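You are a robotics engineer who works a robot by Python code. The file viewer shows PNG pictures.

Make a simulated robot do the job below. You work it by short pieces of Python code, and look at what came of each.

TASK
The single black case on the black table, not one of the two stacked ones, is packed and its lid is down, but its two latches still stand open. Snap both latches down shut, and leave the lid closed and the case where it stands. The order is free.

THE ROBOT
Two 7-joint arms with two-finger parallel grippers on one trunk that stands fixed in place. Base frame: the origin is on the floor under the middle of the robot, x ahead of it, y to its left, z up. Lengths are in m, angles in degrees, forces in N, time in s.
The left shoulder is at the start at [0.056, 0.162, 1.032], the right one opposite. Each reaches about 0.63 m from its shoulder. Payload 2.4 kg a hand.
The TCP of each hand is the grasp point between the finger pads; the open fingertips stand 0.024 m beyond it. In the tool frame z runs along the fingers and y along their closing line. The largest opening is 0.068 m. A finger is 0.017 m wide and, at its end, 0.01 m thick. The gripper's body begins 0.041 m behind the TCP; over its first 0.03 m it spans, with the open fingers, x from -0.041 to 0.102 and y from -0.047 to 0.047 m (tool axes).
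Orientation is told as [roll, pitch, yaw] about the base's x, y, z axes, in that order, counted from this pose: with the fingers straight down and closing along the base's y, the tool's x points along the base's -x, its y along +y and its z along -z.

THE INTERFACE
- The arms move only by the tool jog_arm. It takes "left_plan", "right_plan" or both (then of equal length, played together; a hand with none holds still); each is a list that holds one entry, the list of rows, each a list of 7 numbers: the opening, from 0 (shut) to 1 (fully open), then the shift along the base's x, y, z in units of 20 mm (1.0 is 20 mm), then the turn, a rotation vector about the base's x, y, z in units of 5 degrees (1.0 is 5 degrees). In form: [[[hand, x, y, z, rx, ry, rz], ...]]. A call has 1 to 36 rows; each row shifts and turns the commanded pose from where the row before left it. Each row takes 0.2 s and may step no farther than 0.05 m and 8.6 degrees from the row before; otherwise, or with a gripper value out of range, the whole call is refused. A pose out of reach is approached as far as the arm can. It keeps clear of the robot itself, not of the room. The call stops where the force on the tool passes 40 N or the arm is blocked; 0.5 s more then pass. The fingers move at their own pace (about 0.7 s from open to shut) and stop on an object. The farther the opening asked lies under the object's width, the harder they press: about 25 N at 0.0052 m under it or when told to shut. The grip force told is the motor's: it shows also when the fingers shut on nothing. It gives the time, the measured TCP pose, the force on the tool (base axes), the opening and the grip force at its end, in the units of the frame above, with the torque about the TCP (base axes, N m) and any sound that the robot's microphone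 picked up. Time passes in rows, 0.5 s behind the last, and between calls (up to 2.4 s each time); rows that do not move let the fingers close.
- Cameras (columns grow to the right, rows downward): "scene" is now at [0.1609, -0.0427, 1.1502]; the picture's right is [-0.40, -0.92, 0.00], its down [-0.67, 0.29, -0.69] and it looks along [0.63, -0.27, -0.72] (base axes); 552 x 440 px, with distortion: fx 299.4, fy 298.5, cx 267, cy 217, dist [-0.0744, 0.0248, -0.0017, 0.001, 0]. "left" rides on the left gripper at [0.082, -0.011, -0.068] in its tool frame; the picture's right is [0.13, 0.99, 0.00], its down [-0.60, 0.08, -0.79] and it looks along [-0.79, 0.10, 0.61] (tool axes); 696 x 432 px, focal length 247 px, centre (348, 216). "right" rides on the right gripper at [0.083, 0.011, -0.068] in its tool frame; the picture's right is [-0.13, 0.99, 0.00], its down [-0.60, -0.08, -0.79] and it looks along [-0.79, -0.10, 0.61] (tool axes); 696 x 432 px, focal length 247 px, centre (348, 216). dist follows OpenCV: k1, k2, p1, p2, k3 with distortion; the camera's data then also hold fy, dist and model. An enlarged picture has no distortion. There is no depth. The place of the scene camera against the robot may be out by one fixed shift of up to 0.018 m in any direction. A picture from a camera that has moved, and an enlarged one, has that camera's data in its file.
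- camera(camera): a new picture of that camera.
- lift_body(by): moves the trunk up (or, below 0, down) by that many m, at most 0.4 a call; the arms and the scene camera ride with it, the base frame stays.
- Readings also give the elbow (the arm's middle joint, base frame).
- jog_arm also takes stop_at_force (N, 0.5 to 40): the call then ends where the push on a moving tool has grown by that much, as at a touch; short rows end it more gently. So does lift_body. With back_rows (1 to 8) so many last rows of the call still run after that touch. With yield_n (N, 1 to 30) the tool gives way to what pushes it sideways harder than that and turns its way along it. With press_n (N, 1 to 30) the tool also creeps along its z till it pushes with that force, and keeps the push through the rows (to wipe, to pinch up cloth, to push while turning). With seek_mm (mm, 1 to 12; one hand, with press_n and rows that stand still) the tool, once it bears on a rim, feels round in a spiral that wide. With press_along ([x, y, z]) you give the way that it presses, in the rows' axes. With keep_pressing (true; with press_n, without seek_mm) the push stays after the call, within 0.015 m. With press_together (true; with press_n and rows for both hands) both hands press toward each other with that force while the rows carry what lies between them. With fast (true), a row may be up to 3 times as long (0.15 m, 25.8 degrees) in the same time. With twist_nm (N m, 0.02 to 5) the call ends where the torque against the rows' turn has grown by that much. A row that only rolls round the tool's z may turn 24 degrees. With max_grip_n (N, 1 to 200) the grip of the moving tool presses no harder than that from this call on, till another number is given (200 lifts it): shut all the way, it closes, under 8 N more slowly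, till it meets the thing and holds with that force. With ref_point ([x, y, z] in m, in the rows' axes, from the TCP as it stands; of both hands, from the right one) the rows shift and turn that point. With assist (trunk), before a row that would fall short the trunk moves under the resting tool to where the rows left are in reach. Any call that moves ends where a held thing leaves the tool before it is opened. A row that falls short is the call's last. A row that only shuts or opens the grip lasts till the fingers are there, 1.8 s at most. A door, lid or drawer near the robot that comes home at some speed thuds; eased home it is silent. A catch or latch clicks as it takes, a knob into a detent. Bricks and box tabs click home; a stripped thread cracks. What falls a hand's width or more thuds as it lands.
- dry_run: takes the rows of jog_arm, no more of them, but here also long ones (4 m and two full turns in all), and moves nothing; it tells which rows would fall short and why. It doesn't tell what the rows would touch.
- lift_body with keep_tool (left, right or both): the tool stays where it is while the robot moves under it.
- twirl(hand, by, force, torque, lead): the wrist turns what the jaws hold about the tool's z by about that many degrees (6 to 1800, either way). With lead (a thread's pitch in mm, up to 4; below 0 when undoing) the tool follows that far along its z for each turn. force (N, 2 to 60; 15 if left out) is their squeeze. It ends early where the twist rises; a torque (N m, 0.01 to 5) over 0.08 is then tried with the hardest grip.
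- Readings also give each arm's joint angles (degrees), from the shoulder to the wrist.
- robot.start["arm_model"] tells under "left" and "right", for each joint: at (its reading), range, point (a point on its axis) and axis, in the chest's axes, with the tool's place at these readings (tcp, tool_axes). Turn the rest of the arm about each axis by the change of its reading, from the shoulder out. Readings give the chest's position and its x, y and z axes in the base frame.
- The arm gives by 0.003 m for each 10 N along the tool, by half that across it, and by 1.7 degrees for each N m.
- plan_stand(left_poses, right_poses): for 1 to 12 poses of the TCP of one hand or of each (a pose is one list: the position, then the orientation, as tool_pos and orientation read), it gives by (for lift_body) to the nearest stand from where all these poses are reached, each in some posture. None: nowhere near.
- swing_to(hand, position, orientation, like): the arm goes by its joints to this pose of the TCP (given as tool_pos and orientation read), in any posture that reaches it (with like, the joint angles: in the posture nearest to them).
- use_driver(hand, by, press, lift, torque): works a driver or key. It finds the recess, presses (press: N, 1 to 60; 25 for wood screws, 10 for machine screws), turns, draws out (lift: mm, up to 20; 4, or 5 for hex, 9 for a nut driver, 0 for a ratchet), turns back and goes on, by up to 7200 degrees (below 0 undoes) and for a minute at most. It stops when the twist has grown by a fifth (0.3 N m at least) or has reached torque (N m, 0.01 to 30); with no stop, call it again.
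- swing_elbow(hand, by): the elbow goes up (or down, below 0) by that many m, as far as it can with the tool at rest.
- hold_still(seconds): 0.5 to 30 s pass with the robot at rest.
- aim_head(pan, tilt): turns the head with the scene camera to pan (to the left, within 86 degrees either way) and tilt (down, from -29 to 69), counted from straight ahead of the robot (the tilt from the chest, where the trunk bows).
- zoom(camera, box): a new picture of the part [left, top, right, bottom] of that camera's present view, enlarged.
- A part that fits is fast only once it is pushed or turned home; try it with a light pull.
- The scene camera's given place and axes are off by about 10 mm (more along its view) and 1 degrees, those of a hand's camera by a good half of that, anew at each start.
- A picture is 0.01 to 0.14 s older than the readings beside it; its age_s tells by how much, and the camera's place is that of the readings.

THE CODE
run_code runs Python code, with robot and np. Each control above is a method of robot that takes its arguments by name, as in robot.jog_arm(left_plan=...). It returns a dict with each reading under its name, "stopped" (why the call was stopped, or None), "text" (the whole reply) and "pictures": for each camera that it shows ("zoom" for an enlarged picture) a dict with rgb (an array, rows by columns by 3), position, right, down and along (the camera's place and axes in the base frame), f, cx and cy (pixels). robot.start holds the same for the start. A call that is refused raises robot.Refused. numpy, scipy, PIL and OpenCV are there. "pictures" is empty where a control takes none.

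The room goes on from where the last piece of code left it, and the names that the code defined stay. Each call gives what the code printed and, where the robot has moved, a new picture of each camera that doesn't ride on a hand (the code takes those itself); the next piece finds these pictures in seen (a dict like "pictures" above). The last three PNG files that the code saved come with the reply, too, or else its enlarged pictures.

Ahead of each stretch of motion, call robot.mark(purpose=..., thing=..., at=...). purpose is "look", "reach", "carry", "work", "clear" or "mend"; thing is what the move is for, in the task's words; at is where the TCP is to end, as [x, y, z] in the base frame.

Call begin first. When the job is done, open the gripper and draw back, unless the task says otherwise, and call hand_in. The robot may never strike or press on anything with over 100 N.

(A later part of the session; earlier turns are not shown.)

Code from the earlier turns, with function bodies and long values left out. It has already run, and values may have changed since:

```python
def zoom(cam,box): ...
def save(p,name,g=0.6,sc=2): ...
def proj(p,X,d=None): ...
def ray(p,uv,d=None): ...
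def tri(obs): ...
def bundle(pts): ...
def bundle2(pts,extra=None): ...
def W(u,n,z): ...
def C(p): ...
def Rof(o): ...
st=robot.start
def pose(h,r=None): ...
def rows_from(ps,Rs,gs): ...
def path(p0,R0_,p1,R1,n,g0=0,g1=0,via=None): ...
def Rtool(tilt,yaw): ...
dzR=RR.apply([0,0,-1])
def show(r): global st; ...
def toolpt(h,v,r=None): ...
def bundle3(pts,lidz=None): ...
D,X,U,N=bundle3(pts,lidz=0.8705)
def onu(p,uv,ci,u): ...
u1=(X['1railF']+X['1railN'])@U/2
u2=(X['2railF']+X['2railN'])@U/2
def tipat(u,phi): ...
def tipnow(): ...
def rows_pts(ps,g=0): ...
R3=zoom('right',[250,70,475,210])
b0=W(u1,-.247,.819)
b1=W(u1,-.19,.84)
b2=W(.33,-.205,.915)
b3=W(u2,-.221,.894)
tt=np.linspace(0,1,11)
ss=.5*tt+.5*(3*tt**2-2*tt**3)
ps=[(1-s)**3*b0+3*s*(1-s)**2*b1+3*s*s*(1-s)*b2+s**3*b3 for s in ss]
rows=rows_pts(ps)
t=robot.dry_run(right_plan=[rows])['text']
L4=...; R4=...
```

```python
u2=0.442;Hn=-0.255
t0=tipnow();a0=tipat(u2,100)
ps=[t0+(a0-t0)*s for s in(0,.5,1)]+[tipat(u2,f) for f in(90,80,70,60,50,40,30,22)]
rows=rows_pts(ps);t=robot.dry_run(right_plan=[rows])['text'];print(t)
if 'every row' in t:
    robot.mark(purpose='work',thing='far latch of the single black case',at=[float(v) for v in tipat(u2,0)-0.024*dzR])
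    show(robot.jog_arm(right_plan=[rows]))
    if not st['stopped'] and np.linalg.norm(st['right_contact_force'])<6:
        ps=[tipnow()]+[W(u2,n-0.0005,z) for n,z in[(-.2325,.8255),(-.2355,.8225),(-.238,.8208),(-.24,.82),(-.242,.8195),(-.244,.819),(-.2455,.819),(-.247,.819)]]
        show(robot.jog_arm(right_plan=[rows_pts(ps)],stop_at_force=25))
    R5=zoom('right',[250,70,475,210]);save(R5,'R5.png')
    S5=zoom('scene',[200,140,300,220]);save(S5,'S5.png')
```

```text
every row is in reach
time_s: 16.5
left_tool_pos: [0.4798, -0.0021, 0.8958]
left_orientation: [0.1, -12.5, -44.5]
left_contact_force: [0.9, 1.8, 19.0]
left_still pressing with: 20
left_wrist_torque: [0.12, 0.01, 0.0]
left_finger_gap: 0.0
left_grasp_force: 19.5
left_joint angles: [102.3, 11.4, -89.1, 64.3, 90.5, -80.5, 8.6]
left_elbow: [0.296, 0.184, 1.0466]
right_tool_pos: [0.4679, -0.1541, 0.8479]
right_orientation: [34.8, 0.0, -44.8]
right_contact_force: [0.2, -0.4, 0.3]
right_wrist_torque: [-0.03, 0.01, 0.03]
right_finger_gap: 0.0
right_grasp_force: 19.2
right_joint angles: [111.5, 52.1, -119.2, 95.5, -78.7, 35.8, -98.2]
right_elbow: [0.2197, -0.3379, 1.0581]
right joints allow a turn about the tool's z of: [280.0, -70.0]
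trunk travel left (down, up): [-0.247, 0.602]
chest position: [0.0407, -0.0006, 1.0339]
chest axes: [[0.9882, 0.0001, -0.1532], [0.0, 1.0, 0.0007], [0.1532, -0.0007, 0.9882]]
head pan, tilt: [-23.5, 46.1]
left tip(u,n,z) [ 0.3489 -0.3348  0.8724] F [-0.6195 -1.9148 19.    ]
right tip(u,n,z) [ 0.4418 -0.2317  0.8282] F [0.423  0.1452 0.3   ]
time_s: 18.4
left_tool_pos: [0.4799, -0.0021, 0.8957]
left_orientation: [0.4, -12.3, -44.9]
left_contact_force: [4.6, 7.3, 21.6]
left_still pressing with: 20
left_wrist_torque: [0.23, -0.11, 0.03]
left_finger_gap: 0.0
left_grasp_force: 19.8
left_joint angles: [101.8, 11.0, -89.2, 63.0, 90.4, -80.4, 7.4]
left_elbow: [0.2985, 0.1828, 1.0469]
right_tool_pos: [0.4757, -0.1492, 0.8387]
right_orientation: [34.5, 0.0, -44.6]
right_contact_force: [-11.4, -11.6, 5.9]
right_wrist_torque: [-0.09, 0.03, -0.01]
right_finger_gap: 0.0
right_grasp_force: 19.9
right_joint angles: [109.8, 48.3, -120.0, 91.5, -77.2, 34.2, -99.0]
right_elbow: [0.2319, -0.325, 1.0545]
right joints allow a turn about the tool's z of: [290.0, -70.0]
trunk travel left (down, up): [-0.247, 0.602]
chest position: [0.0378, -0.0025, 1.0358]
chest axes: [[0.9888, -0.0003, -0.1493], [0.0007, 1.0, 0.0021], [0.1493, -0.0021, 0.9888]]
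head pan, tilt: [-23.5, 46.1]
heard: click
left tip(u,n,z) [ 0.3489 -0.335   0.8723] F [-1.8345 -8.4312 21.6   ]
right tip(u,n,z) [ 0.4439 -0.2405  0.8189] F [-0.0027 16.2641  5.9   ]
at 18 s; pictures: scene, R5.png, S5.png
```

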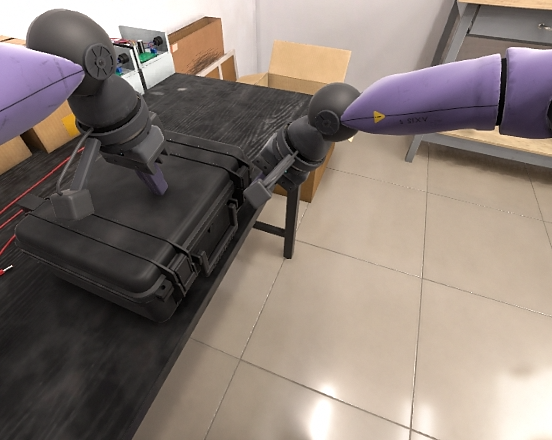

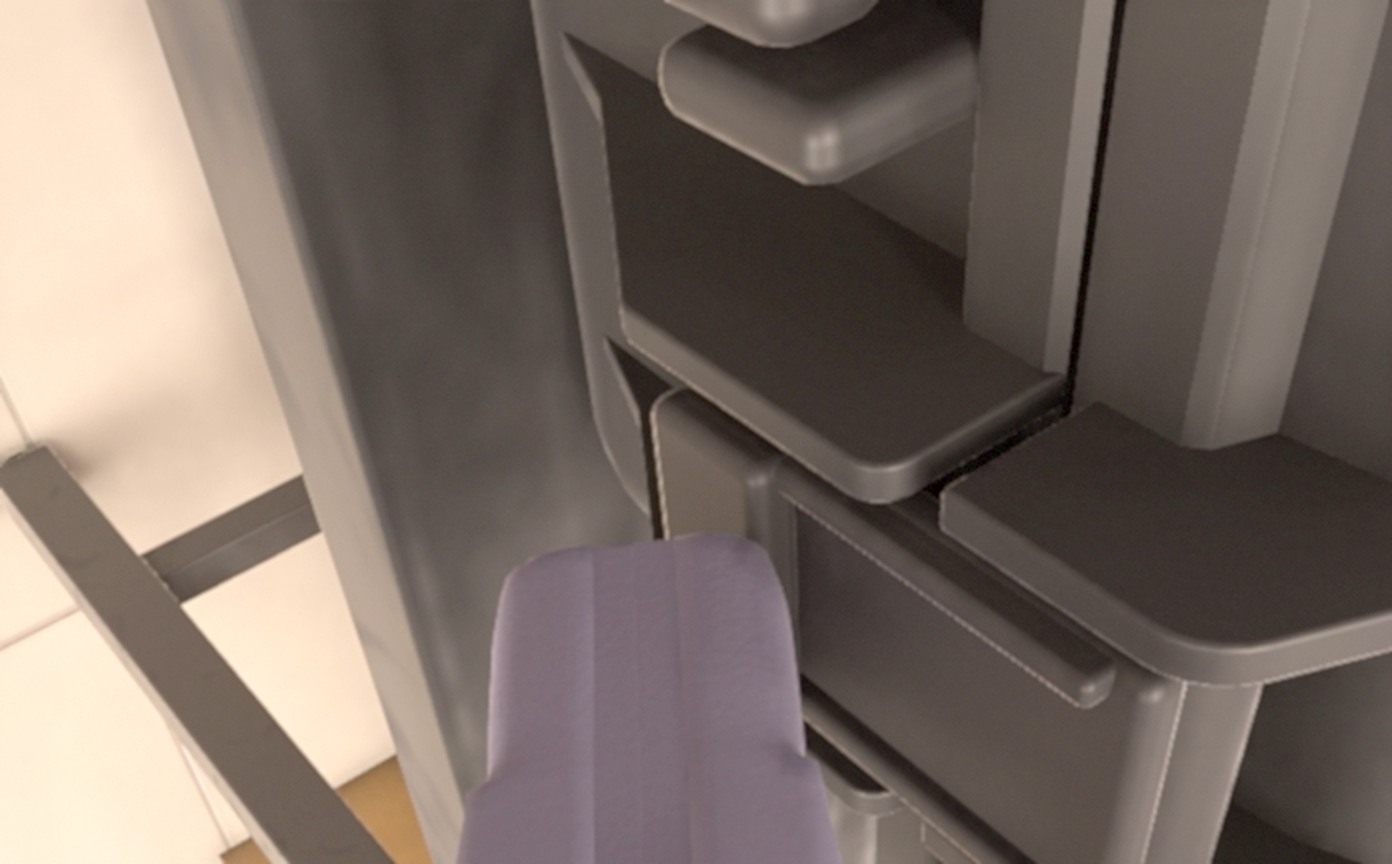

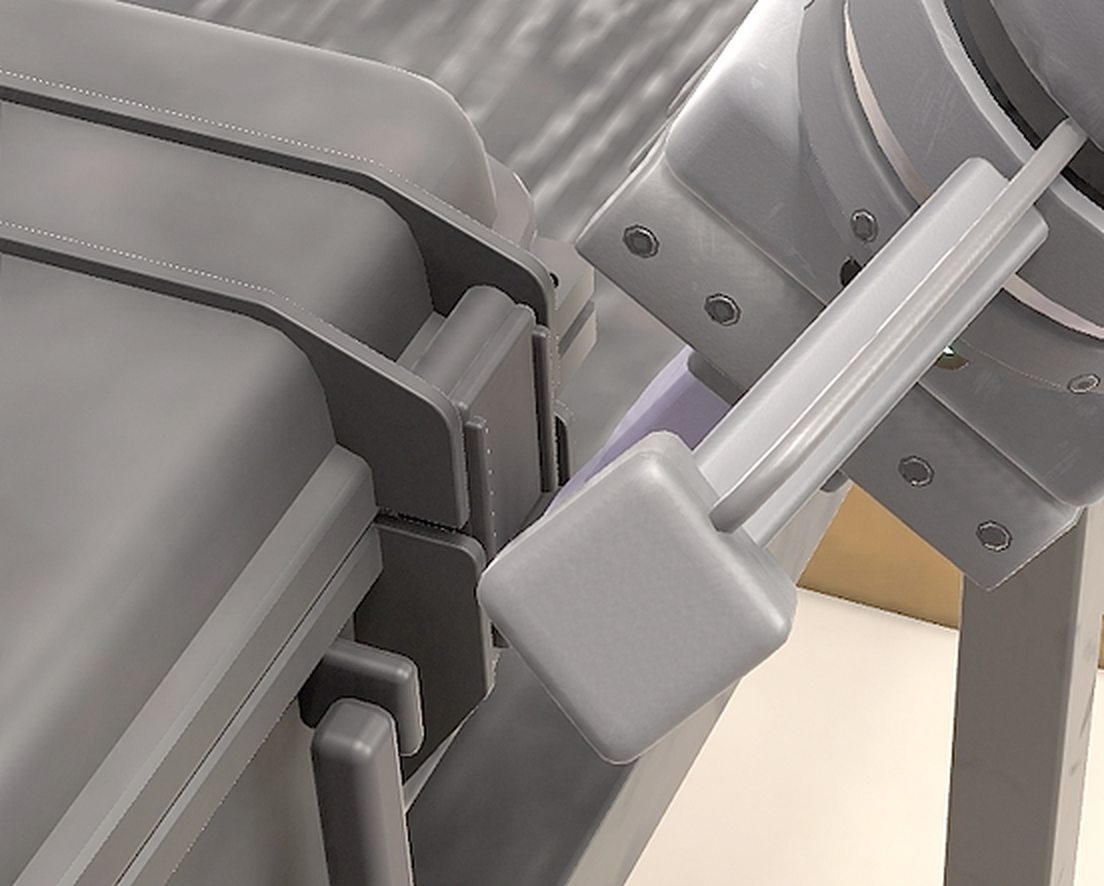

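```python
def rw(g,d): return [g]+[float(v) for v in d/0.02]+[0,0,0]
rR=[rw(g,W(0,n,z)) for g,n,z in[(0,.010,.001),(0,.014,.007),(0,.015,.015),(0,.015,.022),(1,.014,.025),(1,.012,.023),(1,.009,.018),(1,.005,.010)]]
rL=[rw(g,W(u,0,z)) for g,u,z in[(0,0,0),(0,0,.008),(0,-.002,.017),(1,-.005,.024),(1,-.008,.026),(1,-.008,.024),(1,-.006,.018),(1,-.003,.010)]]
t=robot.dry_run(left_plan=[rL],right_plan=[rR])['text'];print(t)
if 'every row' in t:
    robot.mark(purpose='clear',thing='single black case',at=[float(v) for v in pose('right')[0]+np.array(rR)[:,1:4].sum(0)*0.02-0.006*N])
    show(robot.jog_arm(left_plan=[rL],right_plan=[rR]))
    E1=zoom('scene',[150,225,250,305]);save(E1,'E1.png')
    E2=zoom('scene',[200,140,300,220]);save(E2,'E2.png')
    E3=zoom('right',[250,0,475,140]);save(E3,'E3.png')
```

```text
every row is in reach
time_s: 20.5
left_tool_pos: [0.4572, 0.019, 1.0153]
left_orientation: [0.1, -12.2, -44.9]
left_contact_force: [0.1, -0.4, -0.2]
left_wrist_torque: [0.0, 0.03, 0.0]
left_finger_gap: 0.0676
left_grasp_force: 0.1
left_joint angles: [114.9, 15.0, -80.3, 66.7, 97.3, -96.4, 9.2]
left_elbow: [0.2854, 0.198, 1.1041]
right_tool_pos: [0.4127, -0.2106, 0.958]
right_orientation: [34.8, -0.3, -44.9]
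right_contact_force: [-0.5, -0.4, 0.6]
right_wrist_torque: [0.01, 0.02, 0.04]
right_finger_gap: 0.0681
right_grasp_force: 0.1
right_joint angles: [129.9, 71.9, -112.2, 108.3, -72.5, 60.0, -101.7]
right_elbow: [0.1444, -0.3816, 1.0776]
left joints allow a turn about the tool's z of: [180.0, -170.0]
right joints allow a turn about the tool's z of: [280.0, -70.0]
trunk travel left (down, up): [-0.247, 0.602]
chest position: [0.0434, -0.0008, 1.0363]
chest axes: [[0.9882, 0.0002, -0.1534], [0.0, 1.0, 0.0016], [0.1534, -0.0015, 0.9882]]
head pan, tilt: [-23.5, 46.1]
left tip(u,n,z) [ 0.3179 -0.334   0.9918] F [ 0.3517  0.2153 -0.2   ]
right tip(u,n,z) [ 0.4422 -0.1527  0.9383] F [-0.0763  0.6357  0.6   ]
at 20 s; pictures: scene, E1.png, E2.png, E3.png
```

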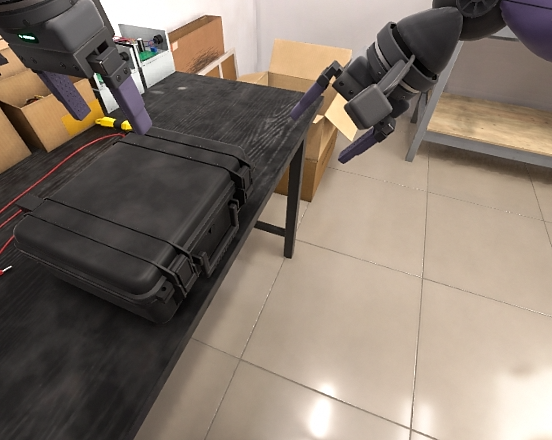

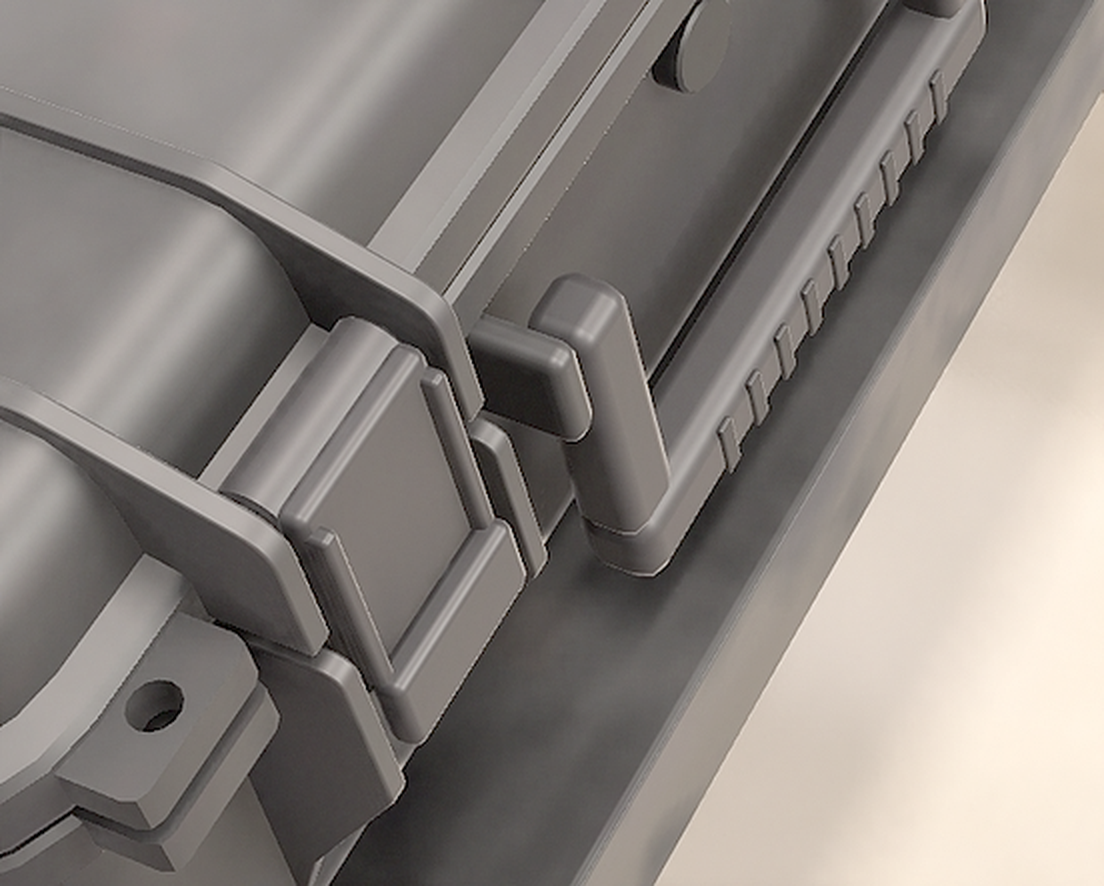

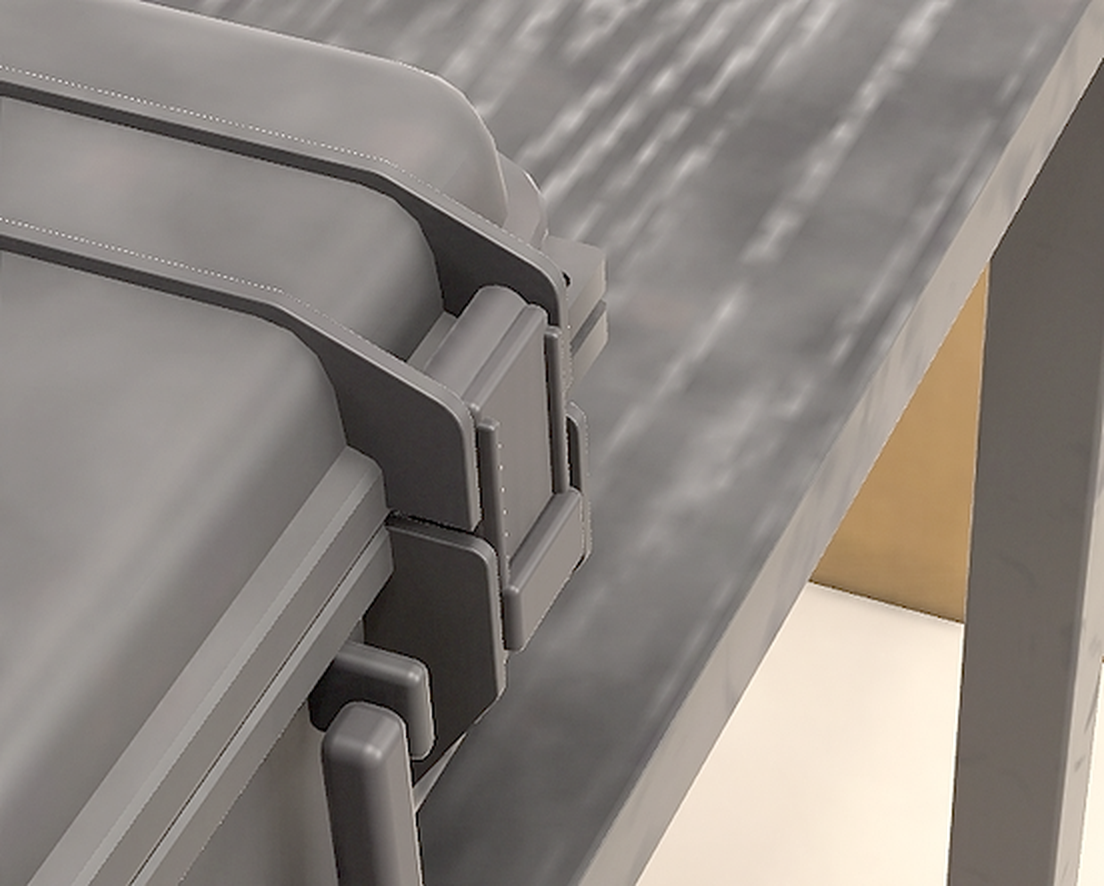

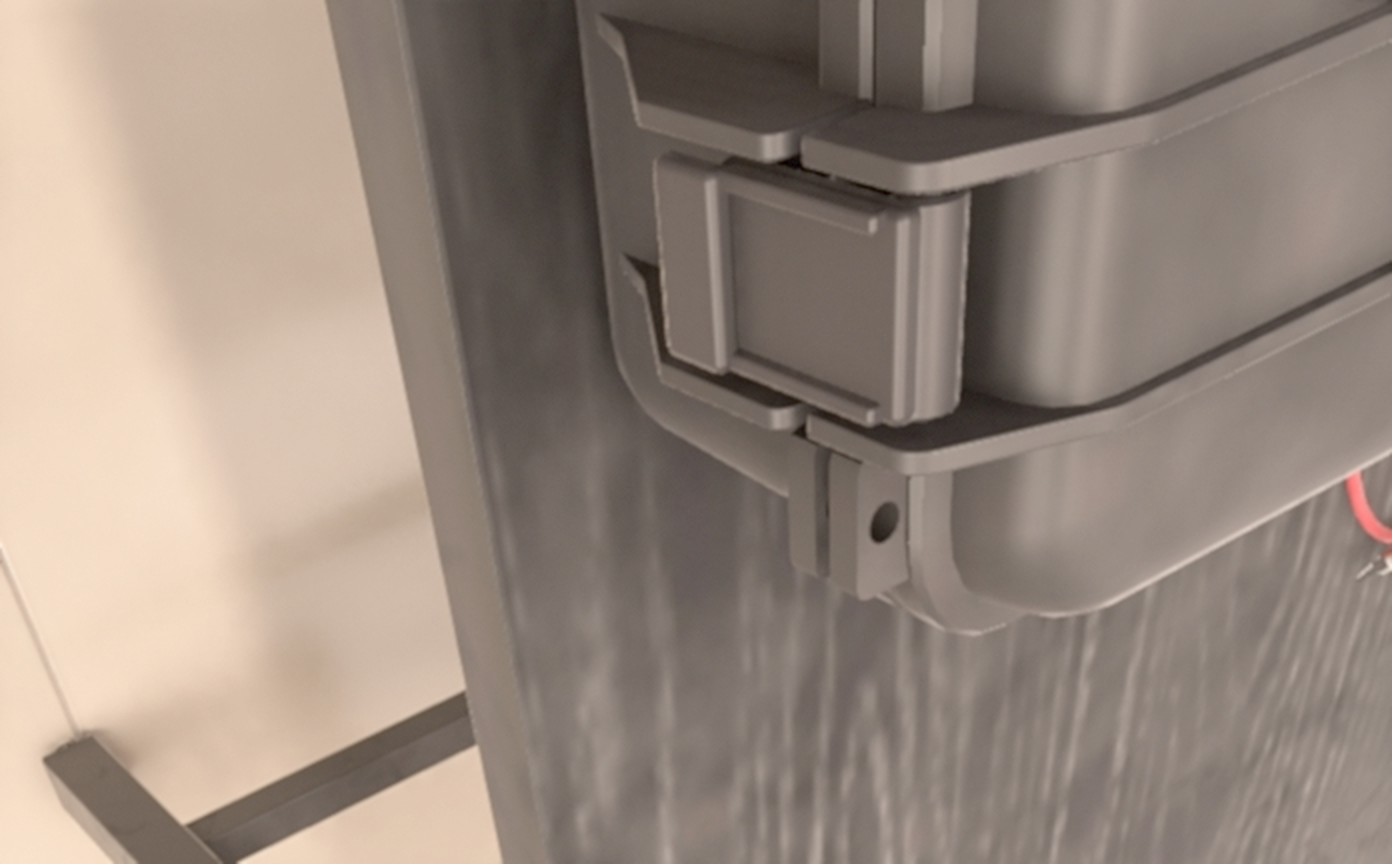

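Request:
hand_in()

```text
Handed in.
```

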